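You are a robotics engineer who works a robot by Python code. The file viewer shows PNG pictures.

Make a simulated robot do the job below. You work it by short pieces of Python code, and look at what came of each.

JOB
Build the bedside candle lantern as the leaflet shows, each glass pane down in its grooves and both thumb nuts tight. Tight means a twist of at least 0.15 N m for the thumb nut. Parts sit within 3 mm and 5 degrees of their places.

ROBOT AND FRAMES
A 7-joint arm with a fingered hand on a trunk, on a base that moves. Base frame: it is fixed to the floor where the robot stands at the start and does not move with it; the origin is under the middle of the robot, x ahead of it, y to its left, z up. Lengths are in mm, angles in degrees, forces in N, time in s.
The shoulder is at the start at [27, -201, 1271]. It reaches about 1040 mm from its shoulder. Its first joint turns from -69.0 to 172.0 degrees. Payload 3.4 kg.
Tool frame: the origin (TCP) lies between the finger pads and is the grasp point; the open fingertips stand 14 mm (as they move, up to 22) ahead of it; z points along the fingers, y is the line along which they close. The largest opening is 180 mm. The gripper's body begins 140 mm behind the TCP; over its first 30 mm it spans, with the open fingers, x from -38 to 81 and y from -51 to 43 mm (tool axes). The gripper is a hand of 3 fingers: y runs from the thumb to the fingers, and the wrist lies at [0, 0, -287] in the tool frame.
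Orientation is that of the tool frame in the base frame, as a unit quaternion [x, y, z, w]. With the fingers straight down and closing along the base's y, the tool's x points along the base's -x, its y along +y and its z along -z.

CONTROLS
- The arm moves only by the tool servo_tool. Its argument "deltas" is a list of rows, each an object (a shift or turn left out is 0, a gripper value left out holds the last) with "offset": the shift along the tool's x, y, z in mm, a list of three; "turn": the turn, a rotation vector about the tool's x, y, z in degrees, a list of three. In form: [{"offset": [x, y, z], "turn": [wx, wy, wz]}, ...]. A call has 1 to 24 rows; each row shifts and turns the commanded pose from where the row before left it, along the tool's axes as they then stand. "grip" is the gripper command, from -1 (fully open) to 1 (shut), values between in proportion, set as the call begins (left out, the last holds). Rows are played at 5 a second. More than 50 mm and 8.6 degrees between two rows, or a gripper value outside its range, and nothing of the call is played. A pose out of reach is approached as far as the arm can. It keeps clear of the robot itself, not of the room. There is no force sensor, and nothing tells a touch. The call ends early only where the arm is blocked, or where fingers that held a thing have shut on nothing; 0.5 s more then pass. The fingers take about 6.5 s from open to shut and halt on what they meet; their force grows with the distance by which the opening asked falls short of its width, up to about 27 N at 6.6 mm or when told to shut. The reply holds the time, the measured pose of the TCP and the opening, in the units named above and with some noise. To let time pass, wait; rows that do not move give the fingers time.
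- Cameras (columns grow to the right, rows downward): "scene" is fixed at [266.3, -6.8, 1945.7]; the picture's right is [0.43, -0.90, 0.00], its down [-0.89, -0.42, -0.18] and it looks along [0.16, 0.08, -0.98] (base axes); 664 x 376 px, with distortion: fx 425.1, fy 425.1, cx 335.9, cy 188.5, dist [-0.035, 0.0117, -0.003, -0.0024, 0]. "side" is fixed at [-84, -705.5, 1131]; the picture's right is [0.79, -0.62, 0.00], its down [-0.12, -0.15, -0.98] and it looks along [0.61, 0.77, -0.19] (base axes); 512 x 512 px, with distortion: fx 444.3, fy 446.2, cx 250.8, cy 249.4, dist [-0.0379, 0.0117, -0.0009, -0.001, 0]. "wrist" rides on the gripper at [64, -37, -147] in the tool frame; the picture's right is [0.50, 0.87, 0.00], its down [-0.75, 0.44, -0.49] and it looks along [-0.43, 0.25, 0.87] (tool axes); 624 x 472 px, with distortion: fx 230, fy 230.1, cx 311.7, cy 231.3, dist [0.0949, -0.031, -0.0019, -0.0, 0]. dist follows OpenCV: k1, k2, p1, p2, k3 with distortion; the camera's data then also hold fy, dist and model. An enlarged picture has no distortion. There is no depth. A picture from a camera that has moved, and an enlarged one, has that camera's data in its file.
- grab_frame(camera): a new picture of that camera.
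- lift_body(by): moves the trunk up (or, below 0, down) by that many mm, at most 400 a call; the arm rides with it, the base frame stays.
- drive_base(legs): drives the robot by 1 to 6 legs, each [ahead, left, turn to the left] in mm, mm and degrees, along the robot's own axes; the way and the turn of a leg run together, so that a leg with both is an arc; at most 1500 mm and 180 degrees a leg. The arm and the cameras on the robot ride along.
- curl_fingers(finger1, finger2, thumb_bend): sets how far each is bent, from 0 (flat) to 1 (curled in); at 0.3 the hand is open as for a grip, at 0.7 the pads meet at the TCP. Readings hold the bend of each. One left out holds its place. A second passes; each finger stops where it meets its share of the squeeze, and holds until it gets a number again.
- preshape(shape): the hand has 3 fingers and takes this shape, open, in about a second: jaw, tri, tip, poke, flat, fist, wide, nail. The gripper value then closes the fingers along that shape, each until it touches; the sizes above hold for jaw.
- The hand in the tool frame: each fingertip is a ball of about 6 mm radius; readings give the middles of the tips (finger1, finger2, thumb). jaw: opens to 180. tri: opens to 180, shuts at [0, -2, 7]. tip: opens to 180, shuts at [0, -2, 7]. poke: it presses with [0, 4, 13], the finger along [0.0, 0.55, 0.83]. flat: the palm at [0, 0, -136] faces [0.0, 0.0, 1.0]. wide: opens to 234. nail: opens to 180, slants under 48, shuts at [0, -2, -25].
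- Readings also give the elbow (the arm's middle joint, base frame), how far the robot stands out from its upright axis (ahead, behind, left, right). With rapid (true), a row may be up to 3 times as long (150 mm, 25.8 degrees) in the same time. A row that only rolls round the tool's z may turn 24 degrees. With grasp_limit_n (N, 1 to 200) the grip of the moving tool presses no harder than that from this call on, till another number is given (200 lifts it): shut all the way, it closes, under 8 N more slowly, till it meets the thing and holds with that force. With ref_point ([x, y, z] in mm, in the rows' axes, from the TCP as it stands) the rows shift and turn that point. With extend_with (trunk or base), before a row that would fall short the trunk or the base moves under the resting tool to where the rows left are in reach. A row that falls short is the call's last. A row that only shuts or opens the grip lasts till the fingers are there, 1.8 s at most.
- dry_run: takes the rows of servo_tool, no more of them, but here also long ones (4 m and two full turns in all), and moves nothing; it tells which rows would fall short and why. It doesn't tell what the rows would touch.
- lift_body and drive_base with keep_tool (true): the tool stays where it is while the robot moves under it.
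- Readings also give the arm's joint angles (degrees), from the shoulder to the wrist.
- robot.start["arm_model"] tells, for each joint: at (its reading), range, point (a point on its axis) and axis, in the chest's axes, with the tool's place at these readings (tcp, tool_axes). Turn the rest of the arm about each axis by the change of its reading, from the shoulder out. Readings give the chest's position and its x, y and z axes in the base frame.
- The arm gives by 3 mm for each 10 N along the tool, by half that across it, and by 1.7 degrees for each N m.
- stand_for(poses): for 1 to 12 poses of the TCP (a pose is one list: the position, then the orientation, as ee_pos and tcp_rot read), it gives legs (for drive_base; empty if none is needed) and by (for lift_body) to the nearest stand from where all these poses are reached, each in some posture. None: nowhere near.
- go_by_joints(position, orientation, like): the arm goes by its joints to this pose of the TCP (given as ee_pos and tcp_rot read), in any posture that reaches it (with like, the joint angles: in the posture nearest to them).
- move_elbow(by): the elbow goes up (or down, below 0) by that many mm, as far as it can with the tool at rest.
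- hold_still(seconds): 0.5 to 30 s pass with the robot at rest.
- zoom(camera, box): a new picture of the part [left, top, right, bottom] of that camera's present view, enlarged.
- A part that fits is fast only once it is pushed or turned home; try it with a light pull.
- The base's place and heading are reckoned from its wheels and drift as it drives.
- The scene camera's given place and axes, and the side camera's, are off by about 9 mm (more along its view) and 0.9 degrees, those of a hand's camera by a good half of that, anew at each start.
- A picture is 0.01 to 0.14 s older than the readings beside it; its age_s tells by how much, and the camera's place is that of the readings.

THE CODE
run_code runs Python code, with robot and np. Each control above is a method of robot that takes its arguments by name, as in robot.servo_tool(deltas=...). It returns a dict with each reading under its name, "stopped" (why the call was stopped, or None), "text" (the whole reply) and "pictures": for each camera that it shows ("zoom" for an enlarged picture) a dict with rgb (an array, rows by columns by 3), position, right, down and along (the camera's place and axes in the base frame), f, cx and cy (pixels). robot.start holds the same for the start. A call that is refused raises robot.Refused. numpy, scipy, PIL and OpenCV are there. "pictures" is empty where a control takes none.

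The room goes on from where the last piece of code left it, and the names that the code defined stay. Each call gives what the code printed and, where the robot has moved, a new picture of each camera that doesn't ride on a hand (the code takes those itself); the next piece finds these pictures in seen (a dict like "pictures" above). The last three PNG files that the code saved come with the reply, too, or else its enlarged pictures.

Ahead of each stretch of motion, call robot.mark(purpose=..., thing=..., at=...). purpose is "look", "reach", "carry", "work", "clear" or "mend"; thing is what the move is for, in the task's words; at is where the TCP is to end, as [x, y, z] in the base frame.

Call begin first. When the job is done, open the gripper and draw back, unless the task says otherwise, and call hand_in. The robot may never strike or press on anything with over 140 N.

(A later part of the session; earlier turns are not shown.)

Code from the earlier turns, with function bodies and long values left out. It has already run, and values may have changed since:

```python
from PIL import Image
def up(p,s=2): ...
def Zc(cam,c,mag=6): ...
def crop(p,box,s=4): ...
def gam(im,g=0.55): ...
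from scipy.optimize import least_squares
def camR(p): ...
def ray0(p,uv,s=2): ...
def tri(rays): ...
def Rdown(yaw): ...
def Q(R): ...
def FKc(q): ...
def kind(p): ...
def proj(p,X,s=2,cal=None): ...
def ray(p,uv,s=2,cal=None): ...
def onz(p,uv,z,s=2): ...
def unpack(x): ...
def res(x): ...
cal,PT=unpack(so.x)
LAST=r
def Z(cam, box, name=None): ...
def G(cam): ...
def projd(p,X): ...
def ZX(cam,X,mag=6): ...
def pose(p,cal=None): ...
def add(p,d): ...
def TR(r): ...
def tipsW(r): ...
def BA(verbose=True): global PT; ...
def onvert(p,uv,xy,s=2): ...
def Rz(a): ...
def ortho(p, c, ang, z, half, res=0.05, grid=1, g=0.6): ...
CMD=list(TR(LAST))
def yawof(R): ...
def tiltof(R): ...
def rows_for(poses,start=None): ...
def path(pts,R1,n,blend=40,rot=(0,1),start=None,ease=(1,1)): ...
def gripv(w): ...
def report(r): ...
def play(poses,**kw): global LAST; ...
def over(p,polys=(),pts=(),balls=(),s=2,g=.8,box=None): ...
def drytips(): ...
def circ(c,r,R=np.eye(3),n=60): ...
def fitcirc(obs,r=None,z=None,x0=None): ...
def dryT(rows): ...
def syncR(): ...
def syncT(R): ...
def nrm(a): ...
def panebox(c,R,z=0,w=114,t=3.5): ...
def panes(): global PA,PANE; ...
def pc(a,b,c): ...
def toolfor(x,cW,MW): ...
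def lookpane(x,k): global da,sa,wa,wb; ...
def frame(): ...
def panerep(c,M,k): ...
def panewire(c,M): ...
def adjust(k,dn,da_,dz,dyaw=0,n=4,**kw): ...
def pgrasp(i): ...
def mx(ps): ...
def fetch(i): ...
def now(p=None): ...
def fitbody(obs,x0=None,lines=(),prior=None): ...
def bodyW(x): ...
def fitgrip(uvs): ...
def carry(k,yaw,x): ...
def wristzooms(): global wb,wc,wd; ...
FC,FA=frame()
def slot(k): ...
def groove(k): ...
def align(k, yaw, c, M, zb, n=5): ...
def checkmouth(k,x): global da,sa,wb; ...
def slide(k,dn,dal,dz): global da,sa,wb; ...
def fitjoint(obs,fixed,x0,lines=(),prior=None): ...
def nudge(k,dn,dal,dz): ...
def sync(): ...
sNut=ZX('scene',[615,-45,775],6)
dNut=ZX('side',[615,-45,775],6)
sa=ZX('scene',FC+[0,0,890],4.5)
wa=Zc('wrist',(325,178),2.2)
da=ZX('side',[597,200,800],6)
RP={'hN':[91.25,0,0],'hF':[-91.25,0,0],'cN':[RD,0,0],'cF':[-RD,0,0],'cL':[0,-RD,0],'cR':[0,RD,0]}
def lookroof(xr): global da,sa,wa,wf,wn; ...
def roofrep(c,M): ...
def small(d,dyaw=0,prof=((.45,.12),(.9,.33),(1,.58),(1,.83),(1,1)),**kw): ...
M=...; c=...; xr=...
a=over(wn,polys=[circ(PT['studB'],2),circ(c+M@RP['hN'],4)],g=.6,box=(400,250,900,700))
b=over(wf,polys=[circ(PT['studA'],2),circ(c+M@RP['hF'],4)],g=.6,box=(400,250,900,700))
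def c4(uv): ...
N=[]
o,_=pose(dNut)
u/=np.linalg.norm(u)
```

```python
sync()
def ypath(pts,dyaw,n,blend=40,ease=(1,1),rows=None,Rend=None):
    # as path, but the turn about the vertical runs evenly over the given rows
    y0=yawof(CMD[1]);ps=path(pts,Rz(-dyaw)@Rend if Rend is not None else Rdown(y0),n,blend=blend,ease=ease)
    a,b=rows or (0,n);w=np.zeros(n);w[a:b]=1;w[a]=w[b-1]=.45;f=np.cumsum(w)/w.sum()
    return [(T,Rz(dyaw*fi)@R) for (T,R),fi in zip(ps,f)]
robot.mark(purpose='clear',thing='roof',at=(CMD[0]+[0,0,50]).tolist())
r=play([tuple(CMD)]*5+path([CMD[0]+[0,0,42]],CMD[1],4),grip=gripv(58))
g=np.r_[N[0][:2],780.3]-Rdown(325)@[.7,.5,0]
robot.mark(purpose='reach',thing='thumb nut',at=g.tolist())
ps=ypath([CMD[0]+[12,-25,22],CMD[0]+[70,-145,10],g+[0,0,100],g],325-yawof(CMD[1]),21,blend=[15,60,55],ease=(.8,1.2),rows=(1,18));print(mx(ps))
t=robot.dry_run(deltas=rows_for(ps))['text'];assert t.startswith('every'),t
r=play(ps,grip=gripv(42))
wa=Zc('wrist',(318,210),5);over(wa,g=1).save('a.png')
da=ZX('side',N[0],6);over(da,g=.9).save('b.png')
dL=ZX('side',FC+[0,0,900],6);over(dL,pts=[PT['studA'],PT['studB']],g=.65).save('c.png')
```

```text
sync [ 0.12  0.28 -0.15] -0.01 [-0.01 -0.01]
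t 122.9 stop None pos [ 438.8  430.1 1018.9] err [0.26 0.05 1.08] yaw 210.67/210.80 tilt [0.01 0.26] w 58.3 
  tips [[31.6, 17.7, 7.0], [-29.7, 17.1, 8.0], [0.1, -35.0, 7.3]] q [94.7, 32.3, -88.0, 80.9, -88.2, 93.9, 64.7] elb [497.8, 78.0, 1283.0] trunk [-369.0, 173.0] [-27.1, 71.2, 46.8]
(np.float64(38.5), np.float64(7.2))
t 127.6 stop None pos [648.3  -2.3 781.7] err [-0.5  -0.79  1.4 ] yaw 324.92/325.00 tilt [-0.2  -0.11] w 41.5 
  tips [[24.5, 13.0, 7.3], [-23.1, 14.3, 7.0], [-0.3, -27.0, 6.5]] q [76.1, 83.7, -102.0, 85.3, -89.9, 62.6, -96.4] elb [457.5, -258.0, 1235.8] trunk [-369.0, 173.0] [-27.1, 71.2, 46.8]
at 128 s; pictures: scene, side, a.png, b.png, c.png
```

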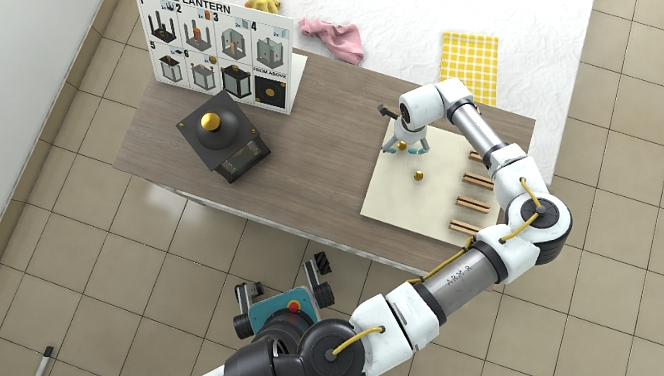

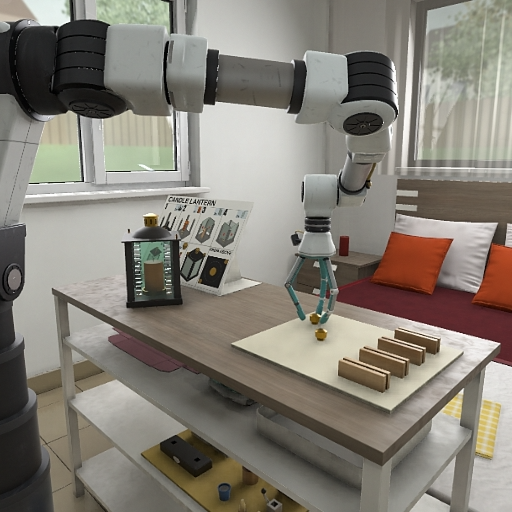

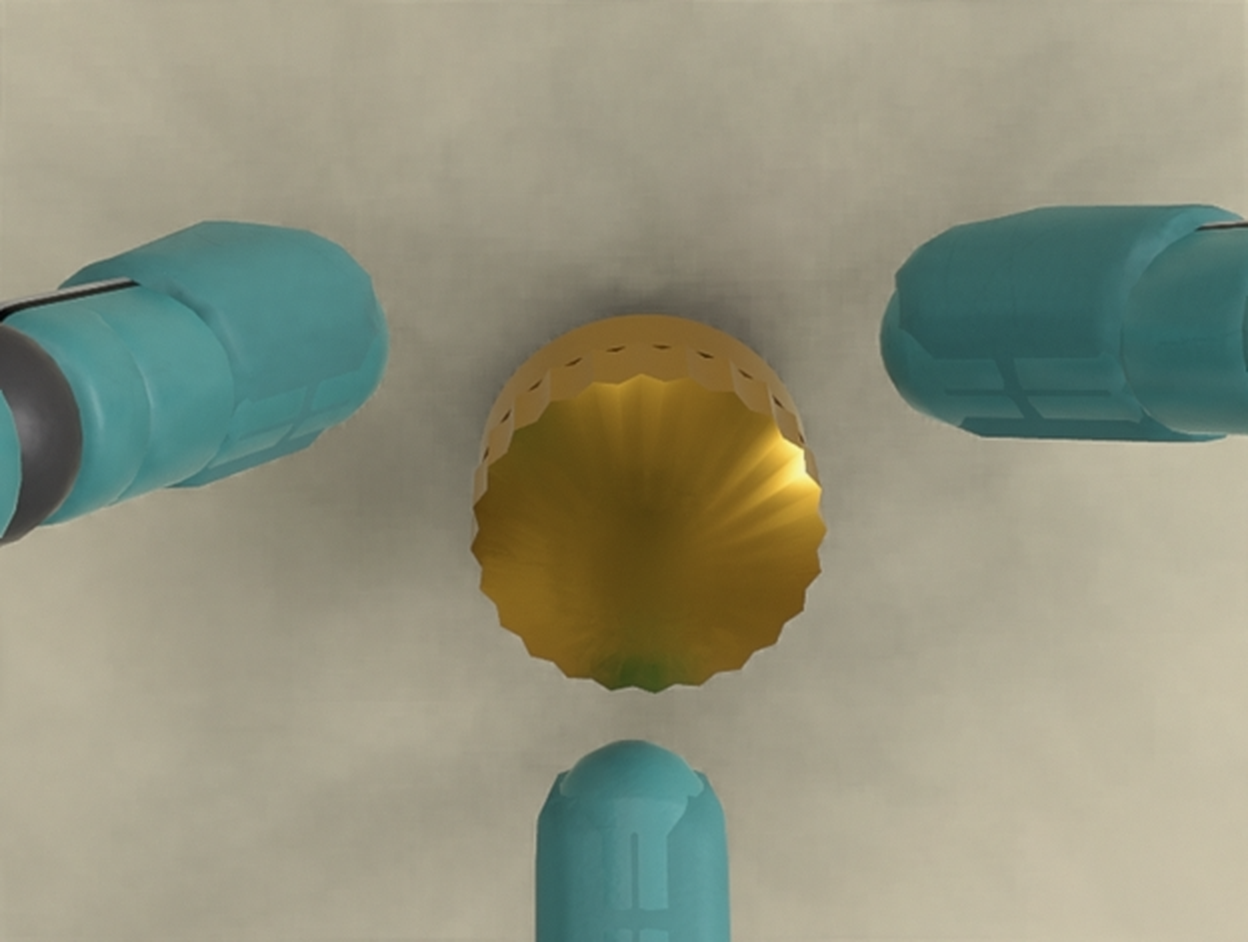

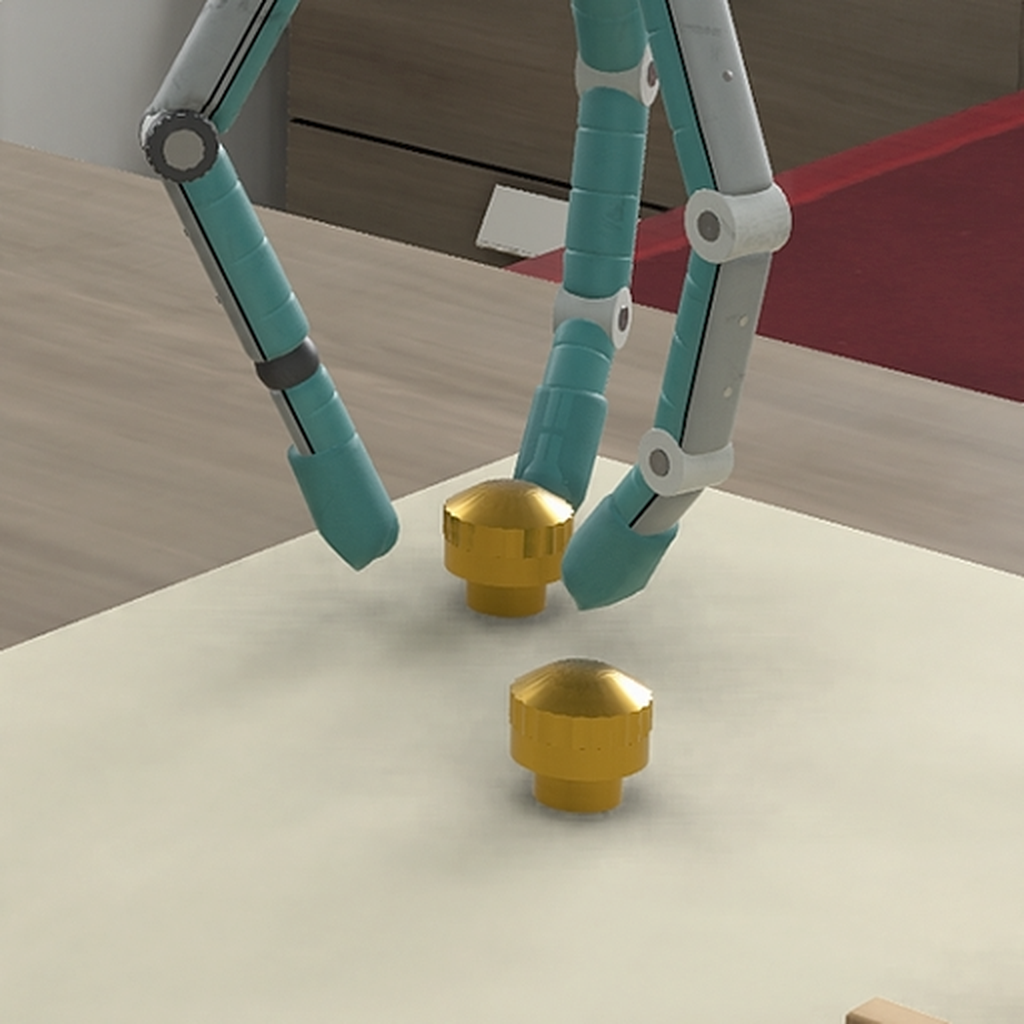

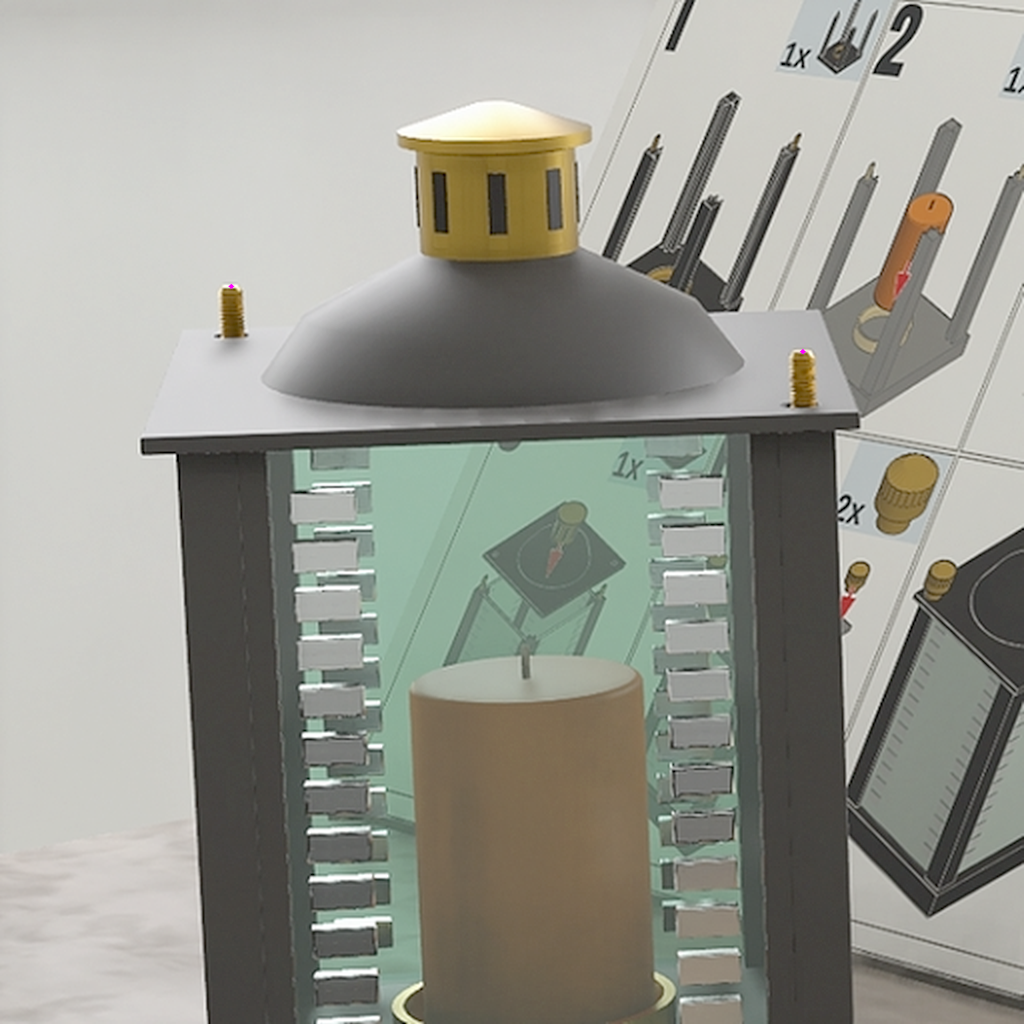

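```python
def fitrim(p,uvs,r=13.0):
    T,R=now(p);rs=[ray(p,uv) for uv in uvs];rs=[(R.T@(o-T),R.T@d) for o,d in rs]
    def f(x): return [np.linalg.norm((o+d*(x[2]-o[2])/d[2])[:2]-x[:2])-r for o,d in rs]
    so=least_squares(f,[0,0,3.]);return so.x,np.abs(so.fun).max()
rim=[(643,373),(827,530),(821,570),(806,610),(776,644),(741,669),(700,685),(655,694),(611,690),(567,677),(529,655),(500,625),(480,588),(471,548),(474,507),(487,465),(513,430),(551,400),(595,382),(688,375),(821,488)]
xn,e=fitrim(wa,rim);T,R=now();print(xn,e,T+R@xn,R.T@(N[0]+[0,0,.5]-T),T-CMD[0])
over(da,g=.9,balls=[(T+R@np.array(t),6) for t in LAST['fingertips']],s=4,box=(500,700,1500,1400)).save('a.png')
```

```text
[-0.11  1.45  5.05] 0.1313084254397605 [648.36  -2.3  776.57] [1.49 1.86 3.59] [-1.57  0.13  1.32]
at 128 s; pictures: a.png
```

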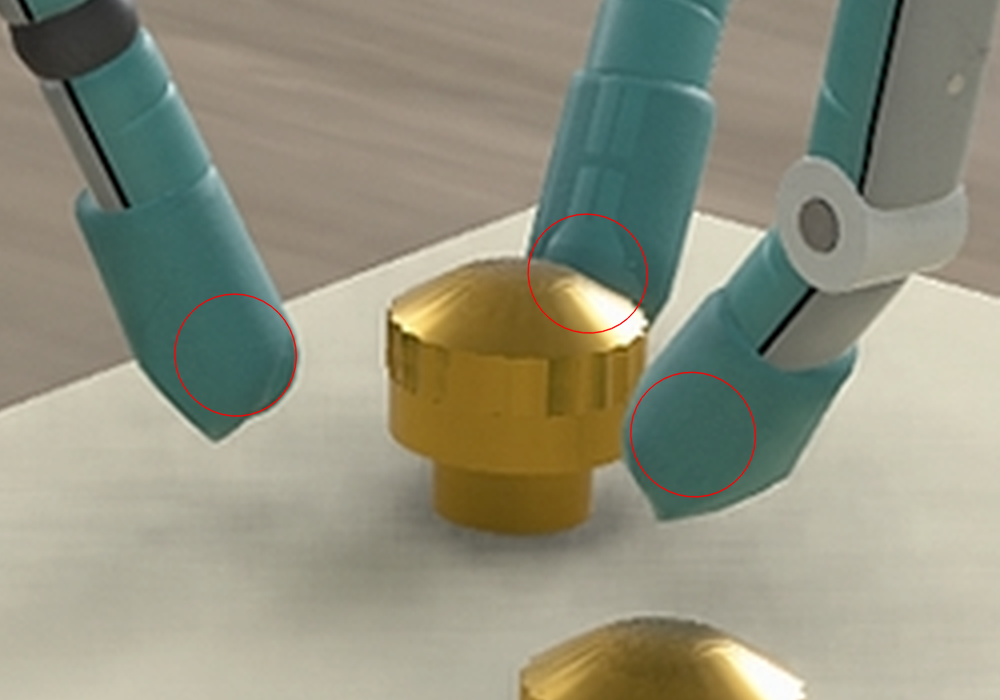

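```python
Tg=CMD[0]+CMD[1]@[0,.5,2.0]
r=play([(Tg,CMD[1])]*7,grip=1,grasp_limit_n=12)
wa=Zc('wrist',(318,210),5);over(wa,g=1).save('a.png')
da=ZX('side',N[0],6);over(da,g=.9,s=4,box=(500,700,1500,1400)).save('b.png')
```

```text
t 129.3 stop None pos [648.   -2.7 778.8] err [-1.21 -0.9   0.5 ] yaw 324.77/325.00 tilt [-0.2  -0.11] w 20.9 
  tips [[15.3, 9.3, 7.8], [-14.2, 7.7, 7.0], [0.6, -16.3, 6.8]] q [75.9, 83.7, -102.1, 85.3, -89.8, 62.3, -96.4] elb [457.5, -258.0, 1235.8] trunk [-369.0, 173.0] [-27.1, 71.2, 46.8]
at 129 s; pictures: scene, side, a.png, b.png
```

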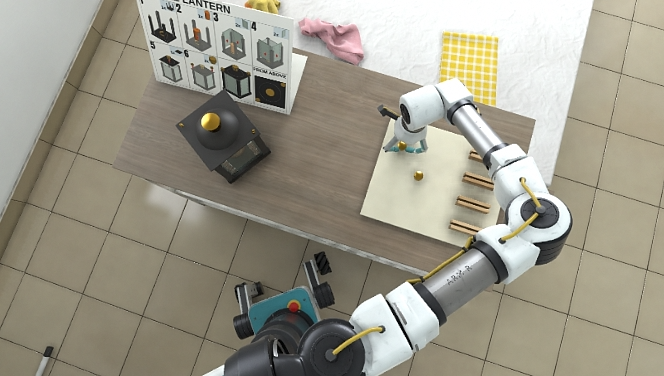

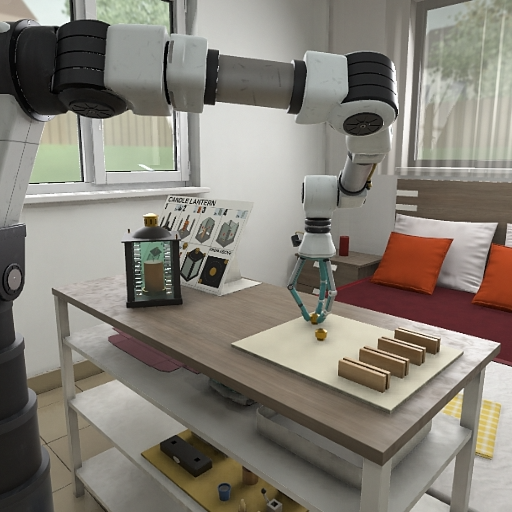

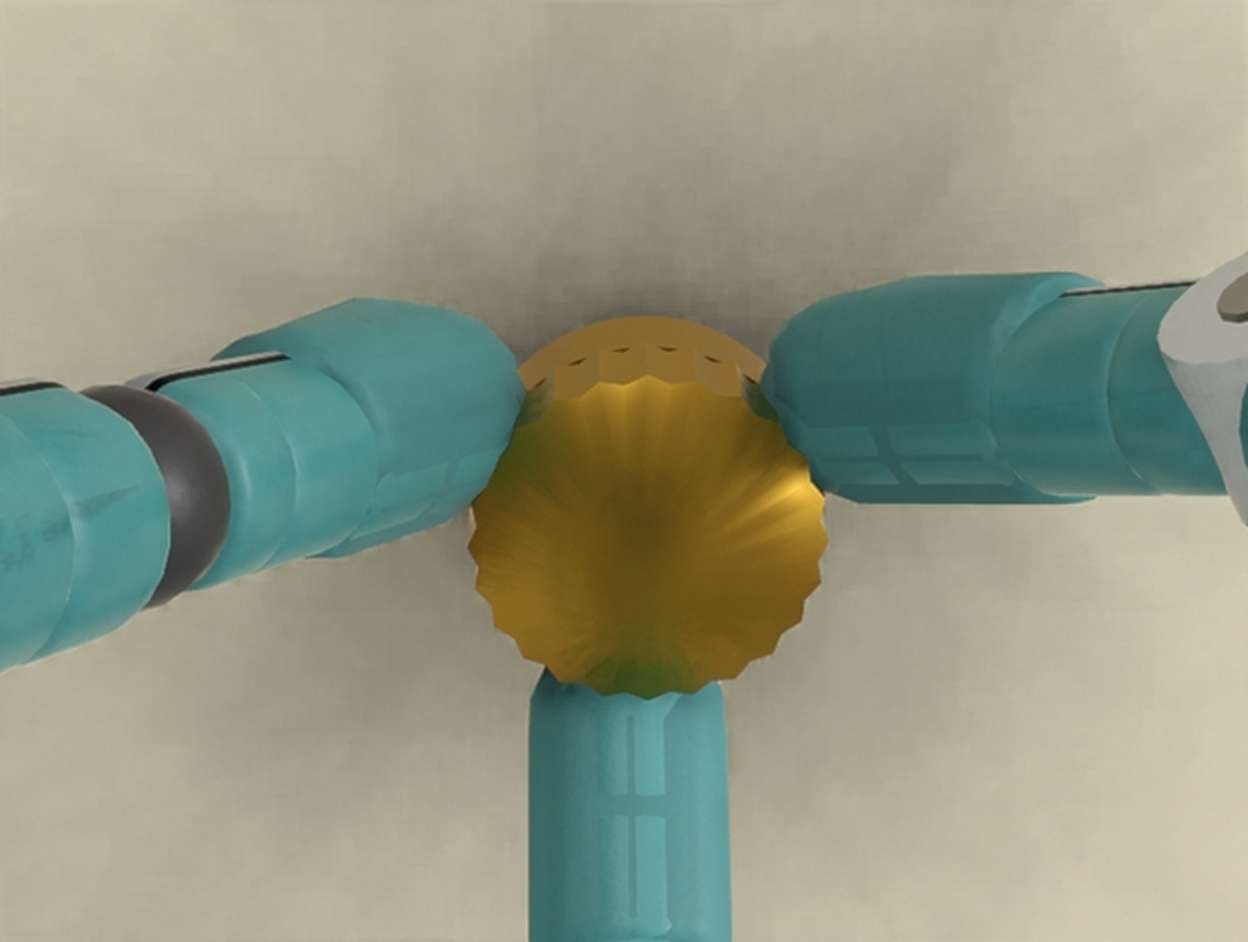

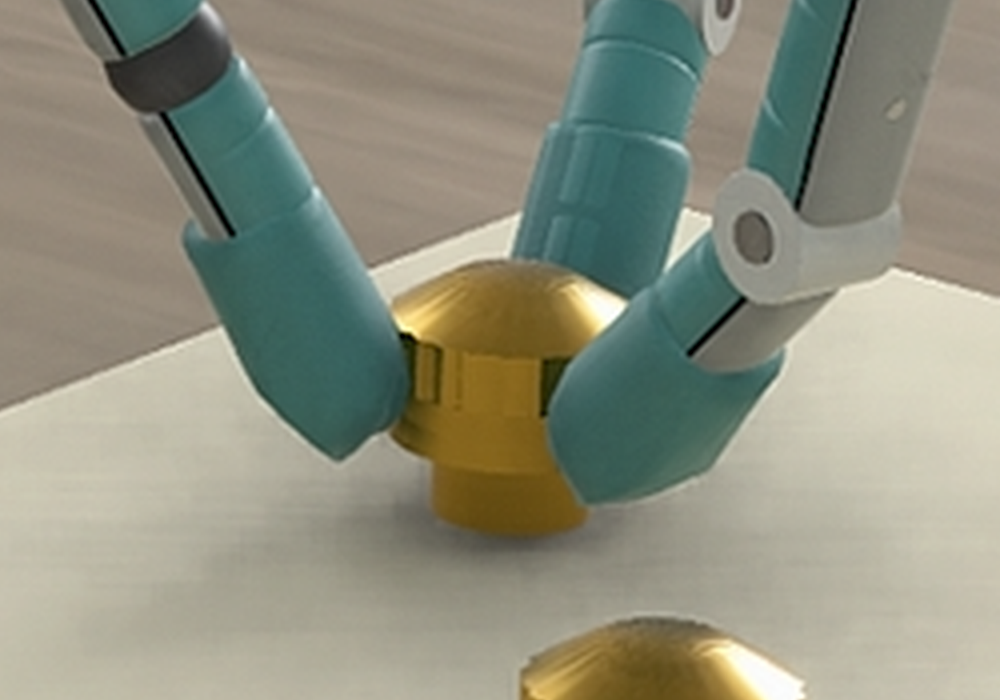

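```python
NT=np.array([.5,1.2,21.1])
Tt=PT['studB']+[0,0,4]-Rdown(72.5)@NT
robot.mark(purpose='carry',thing='thumb nut',at=(Tt-[0,0,8]).tolist())
ps=ypath([CMD[0]+[0,0,90],Tt+[50,-100,45],Tt+[0,0,35],Tt],107.5,20,blend=[45,60,17],ease=(.9,1.2),rows=(1,17));print(mx(ps))
t=robot.dry_run(deltas=rows_for(ps))['text'];assert t.startswith('every'),t
r=play(ps)
def looknut(k):
    global wa,da,sa
    S=PT[k]
    wa=Zc('wrist',(318,205),4);over(wa,g=.7,pts=[S]).save('a.png')
    da=ZX('side',S,6);u=proj(da,S,8).astype(int);da['box']=(u[0]-450,u[1]-650,u[0]+450,u[1]+350);over(da,g=.8,s=8,box=da['box']).save('b.png')
    sa=ZX('scene',S,6);u=proj(sa,S,8).astype(int);sa['box']=(u[0]-600,u[1]-600,u[0]+500,u[1]+400);over(sa,g=.7,s=8,box=sa['box']).save('c.png')
def c8(p,uv): return ((uv[0]+p['box'][0]+.5)/4-.5,(uv[1]+p['box'][1]+.5)/4-.5)
looknut('studB')
```

```text
(np.float64(36.1), np.float64(7.2))
t 133.9 stop None pos [471.  343.4 972.2] err [0.31 0.86 1.07] yaw 72.51/72.50 tilt [-0.31  0.28] w 22.0 
  tips [[15.3, 9.3, 7.8], [-13.0, 8.5, 6.5], [0.0, -16.2, 6.3]] q [90.1, 46.0, -88.3, 92.5, -91.0, 90.6, -159.3] elb [519.1, -11.0, 1257.0] trunk [-369.0, 173.0] [-27.1, 71.2, 46.8]
at 134 s; pictures: scene, side, a.png, b.png, c.png
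```

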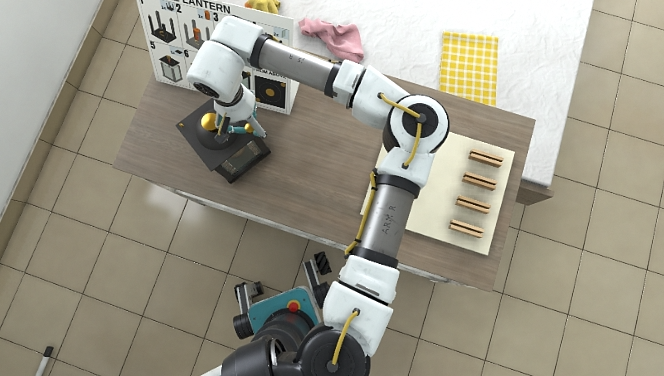

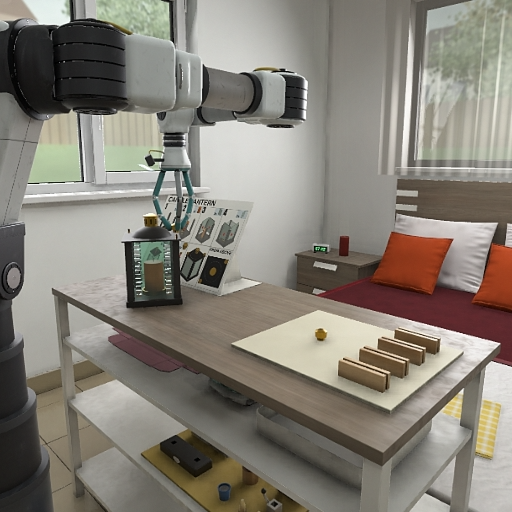

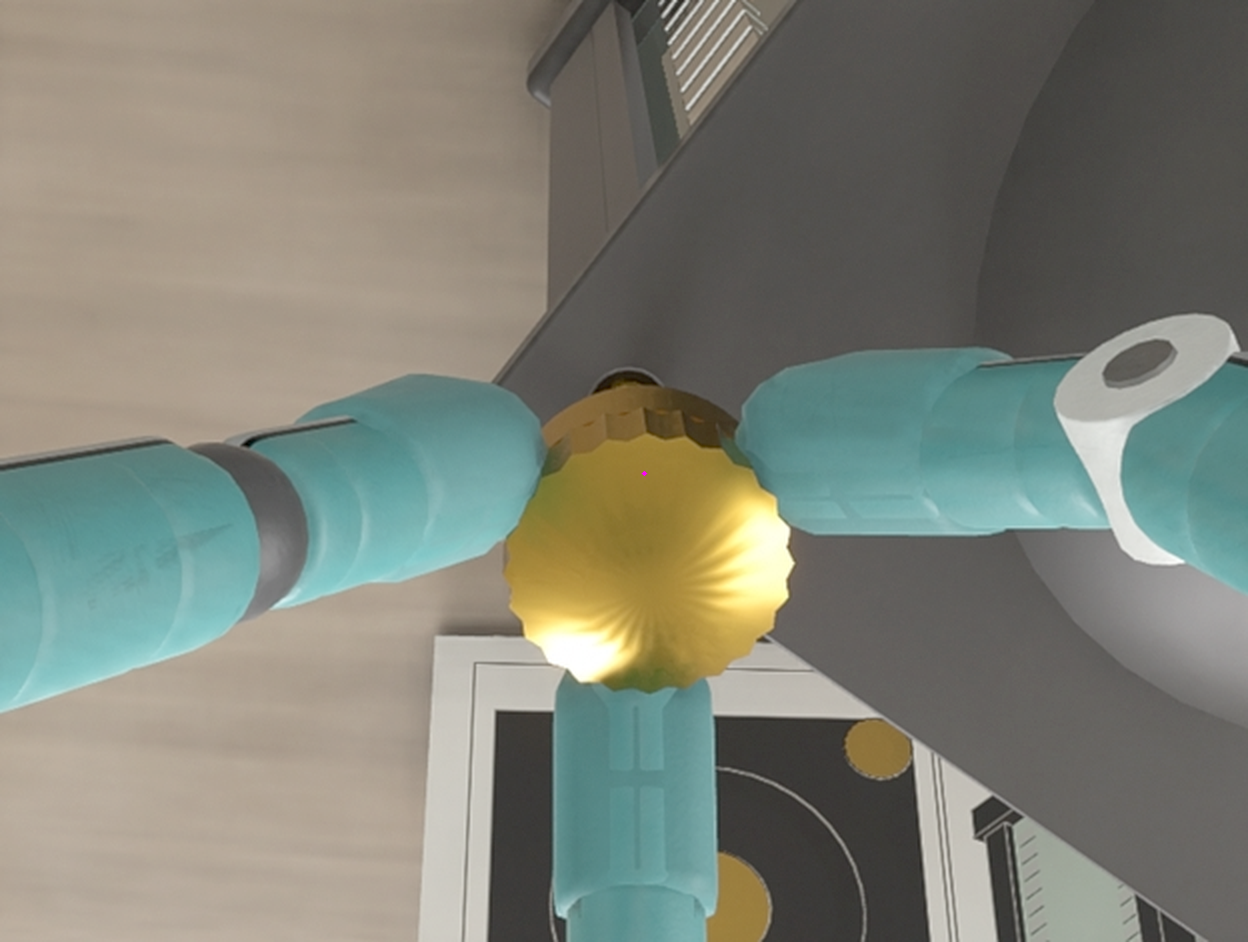

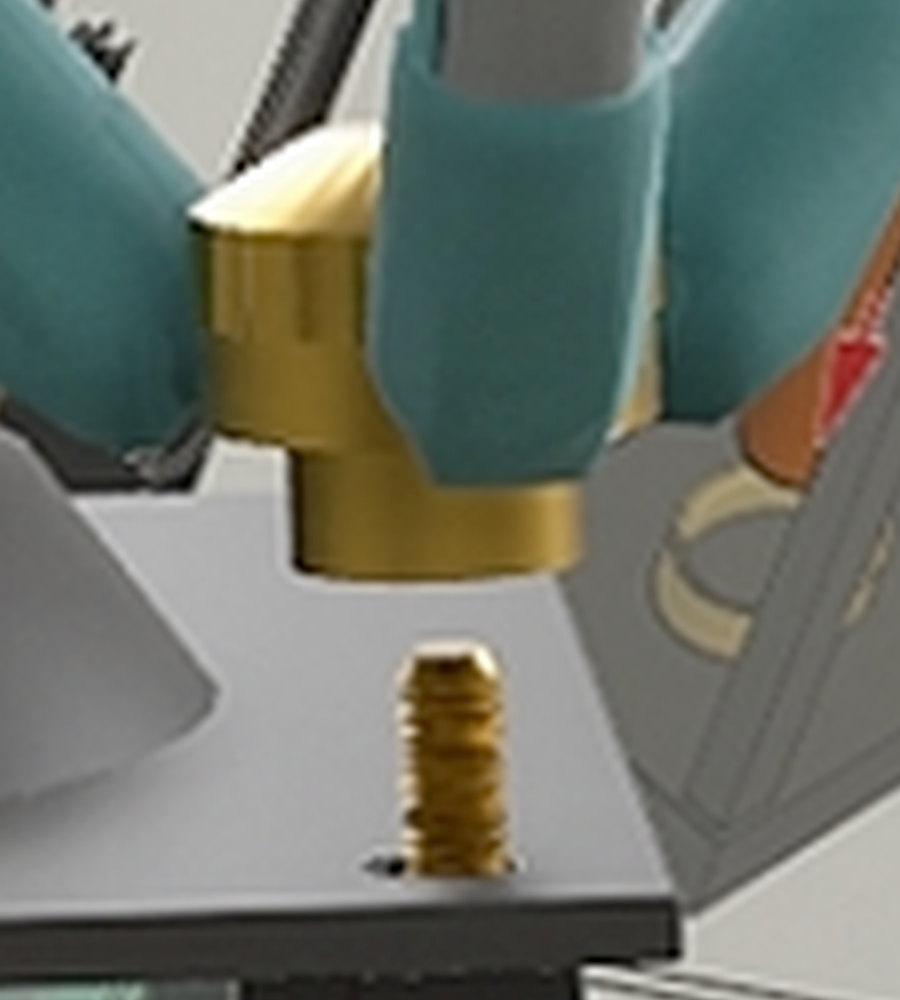

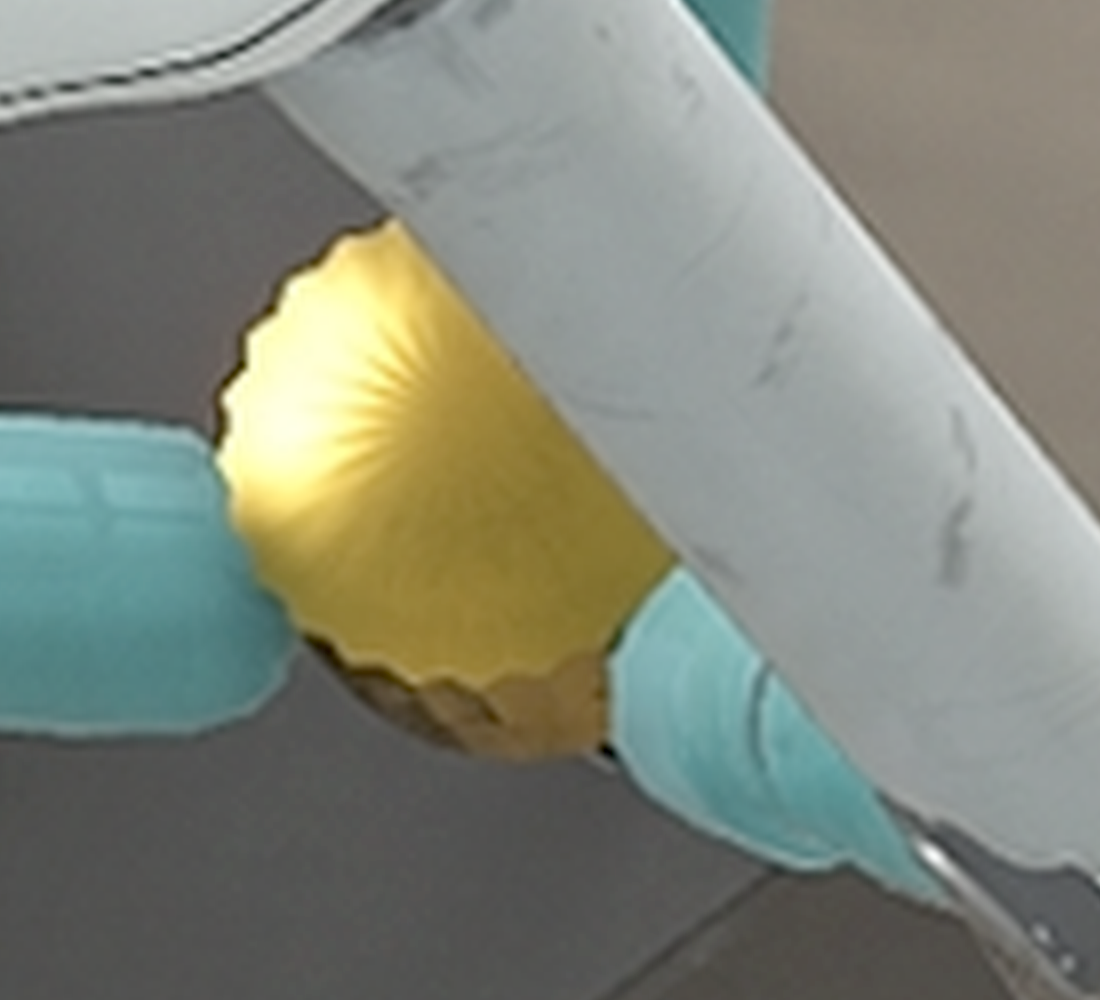

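```python
S=PT['studB']
B=onvert(da,c8(da,(438,560)),S);print(B-S,onvert(da,c8(da,(450,648)),S)-S,onvert(da,c8(da,(190,213)),S)-S)
rim=[(400,213),(340,238),(288,280),(247,332),(220,395),(216,462),(230,526),(258,584),(300,635),(352,672),(415,690),(478,693),(543,682),(600,652)]
x_,e=fitcirc([(sa,c8(sa,uv)) for uv in rim],None,B[2]+20,[S[0],S[1],0,13]);print(x_[:2]-S[:2],x_[3],e)
xn,e=fitrim(wa,[(795,563),(790,596),(777,627),(754,654),(725,674),(689,688),(653,694),(616,690),(580,680),(549,662),(525,638),(509,608),(503,575),(646,434),(685,437),(606,441),(790,529)]);print(xn,e)
T,R=now();print(T+R@xn-S)
```

```text
[-0.48  0.25  5.12] [-0.04  0.02  0.16] [-11.98   6.13  24.89]
[-0.58  0.8 ] 12.933753519612855 0.1888977349713219
[0.75 1.29 2.41] 0.21588443842792948
[-0.96 -0.73 23.89]
at 134 s; pictures: none, as the robot has not moved
```

```python
r=small([.3,-.45,-8.1])
looknut('studB')
```

```text
t 135.1 stop None pos [471.4 342.3 965.2] err [0.41 0.21 2.17] yaw 72.51/72.50 tilt [-0.31  0.28] w 22.0 
  tips [[15.3, 9.3, 7.8], [-13.0, 8.5, 6.5], [0.0, -16.2, 6.3]] q [89.4, 46.1, -88.5, 92.5, -91.5, 89.9, -159.4] elb [516.9, -13.3, 1252.3] trunk [-369.0, 173.0] [-27.2, 71.2, 46.8]
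at 135 s; pictures: scene, side, a.png, b.png, c.png
```

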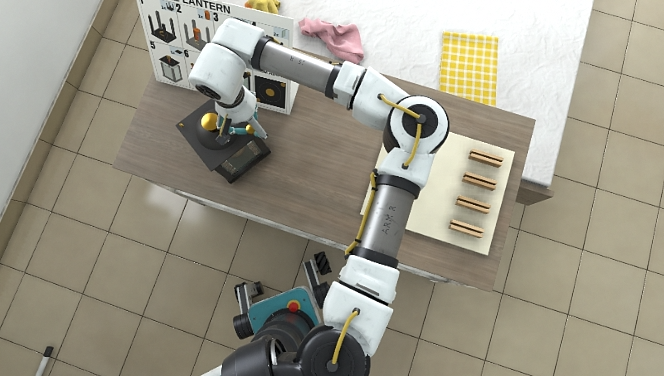

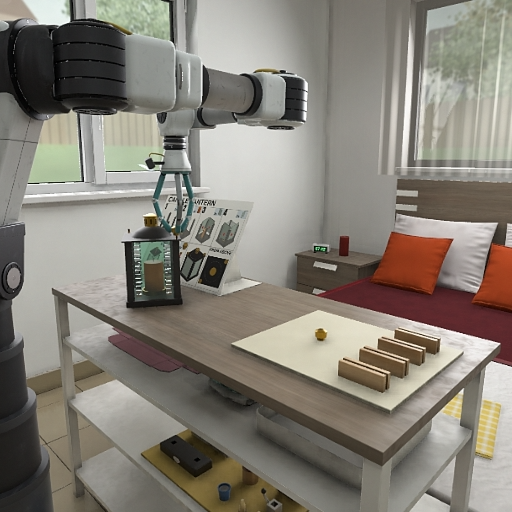

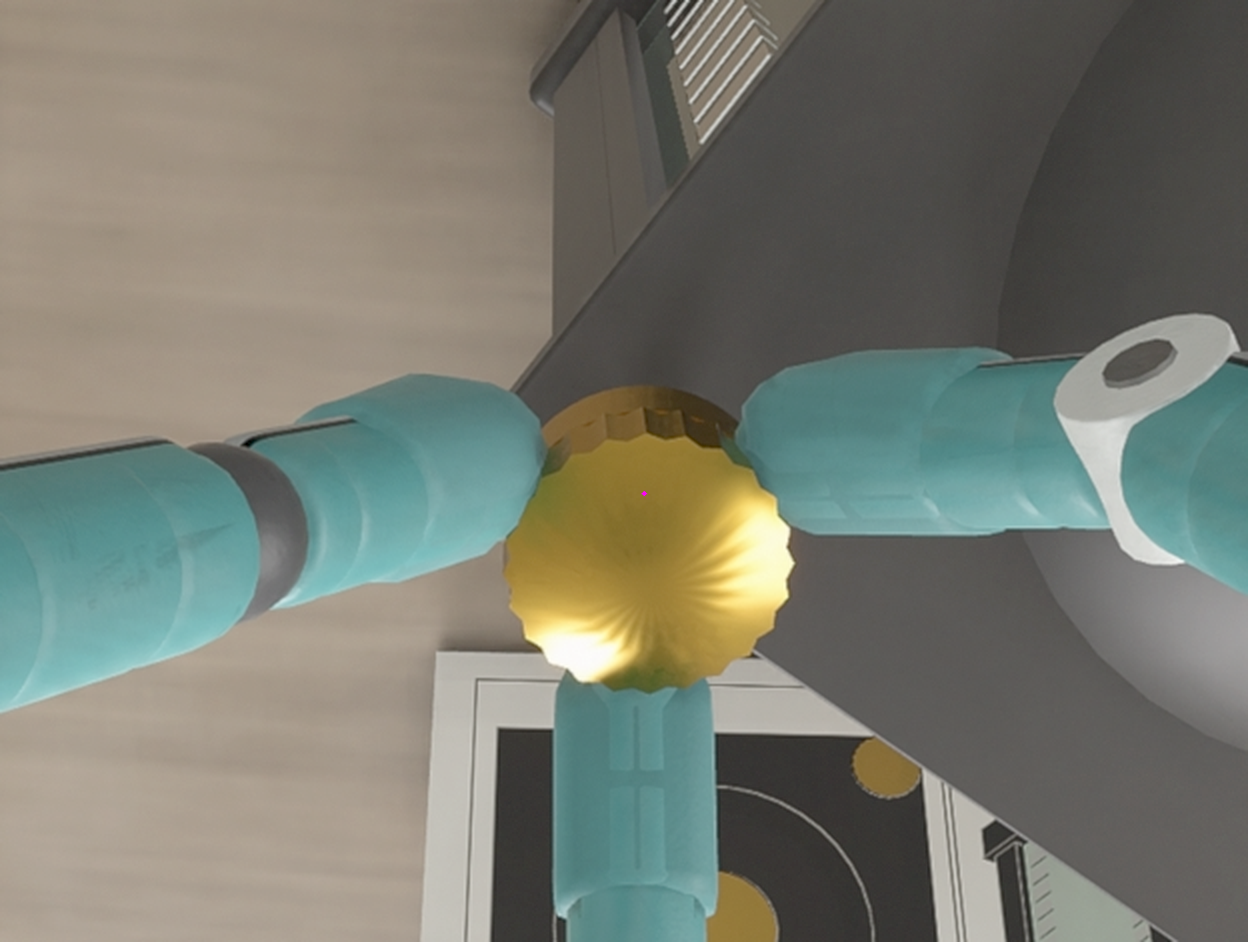

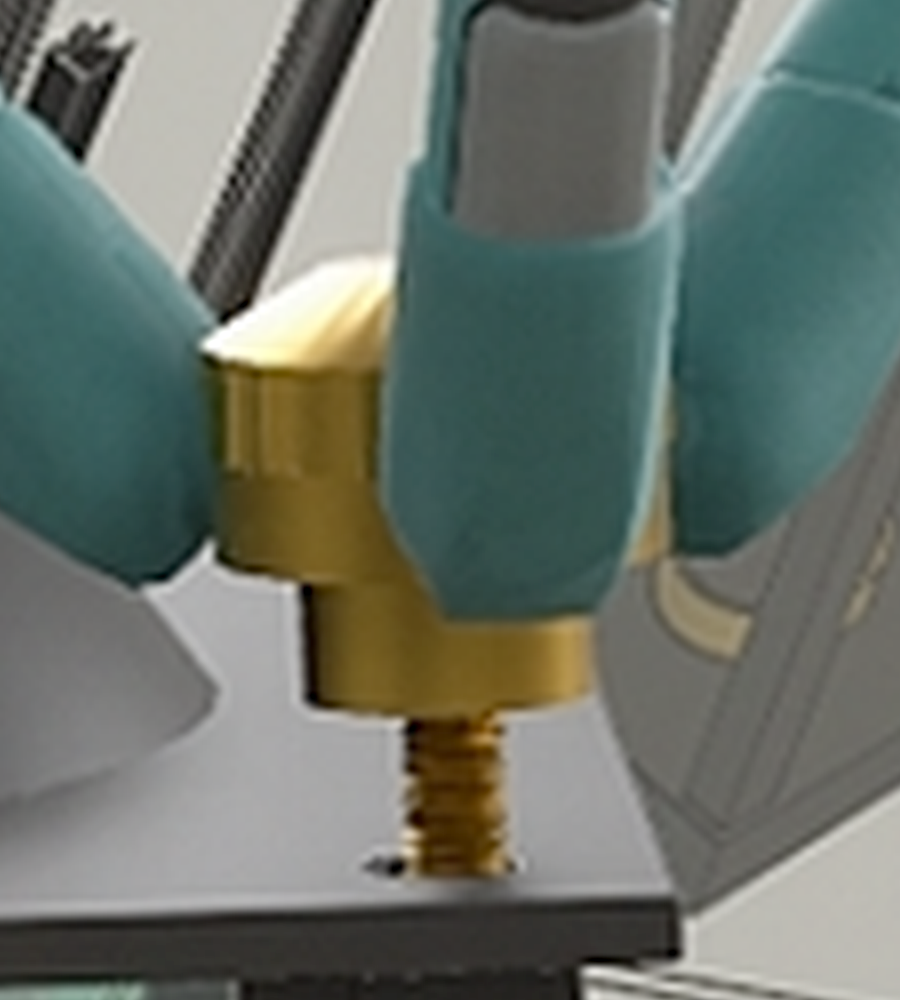

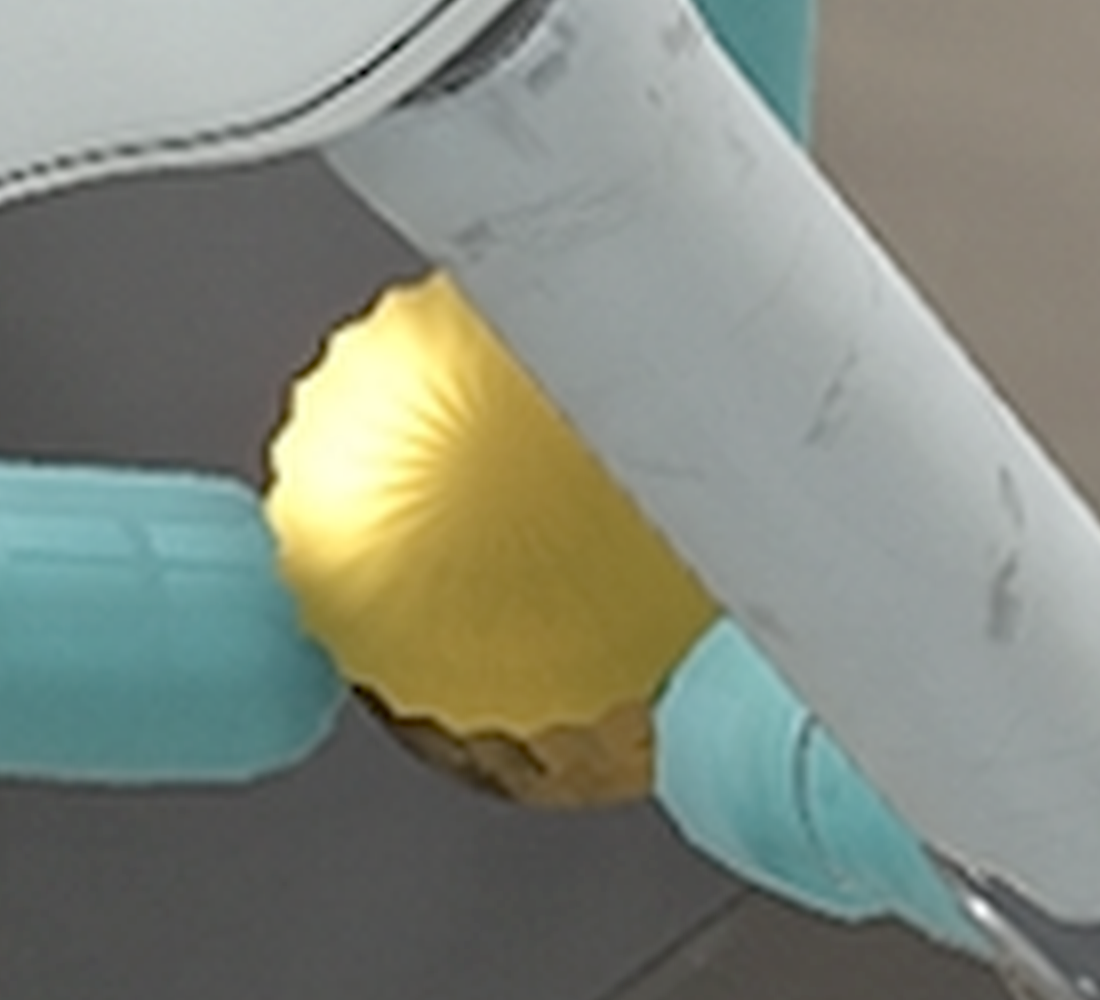

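```python
wa_ref=wa;da_ref=da
r=small([0,0,-3],prof=((1,.35),(1,.75),(1,1)))
looknut('studB')
```

```text
t 136.2 stop None pos [471.  343.  960.8] err [0.01 0.91 0.77] yaw 72.51/72.50 tilt [-0.31  0.28] w 20.6 
  tips [[15.2, 7.8, 7.2], [-13.0, 8.5, 6.5], [-0.5, -15.9, 7.0]] q [89.2, 46.0, -88.6, 92.4, -91.7, 89.6, -159.4] elb [519.3, -10.2, 1252.7] trunk [-369.0, 173.0] [-27.1, 71.2, 46.8]
at 136 s; pictures: scene, side, a.png, b.png, c.png
```

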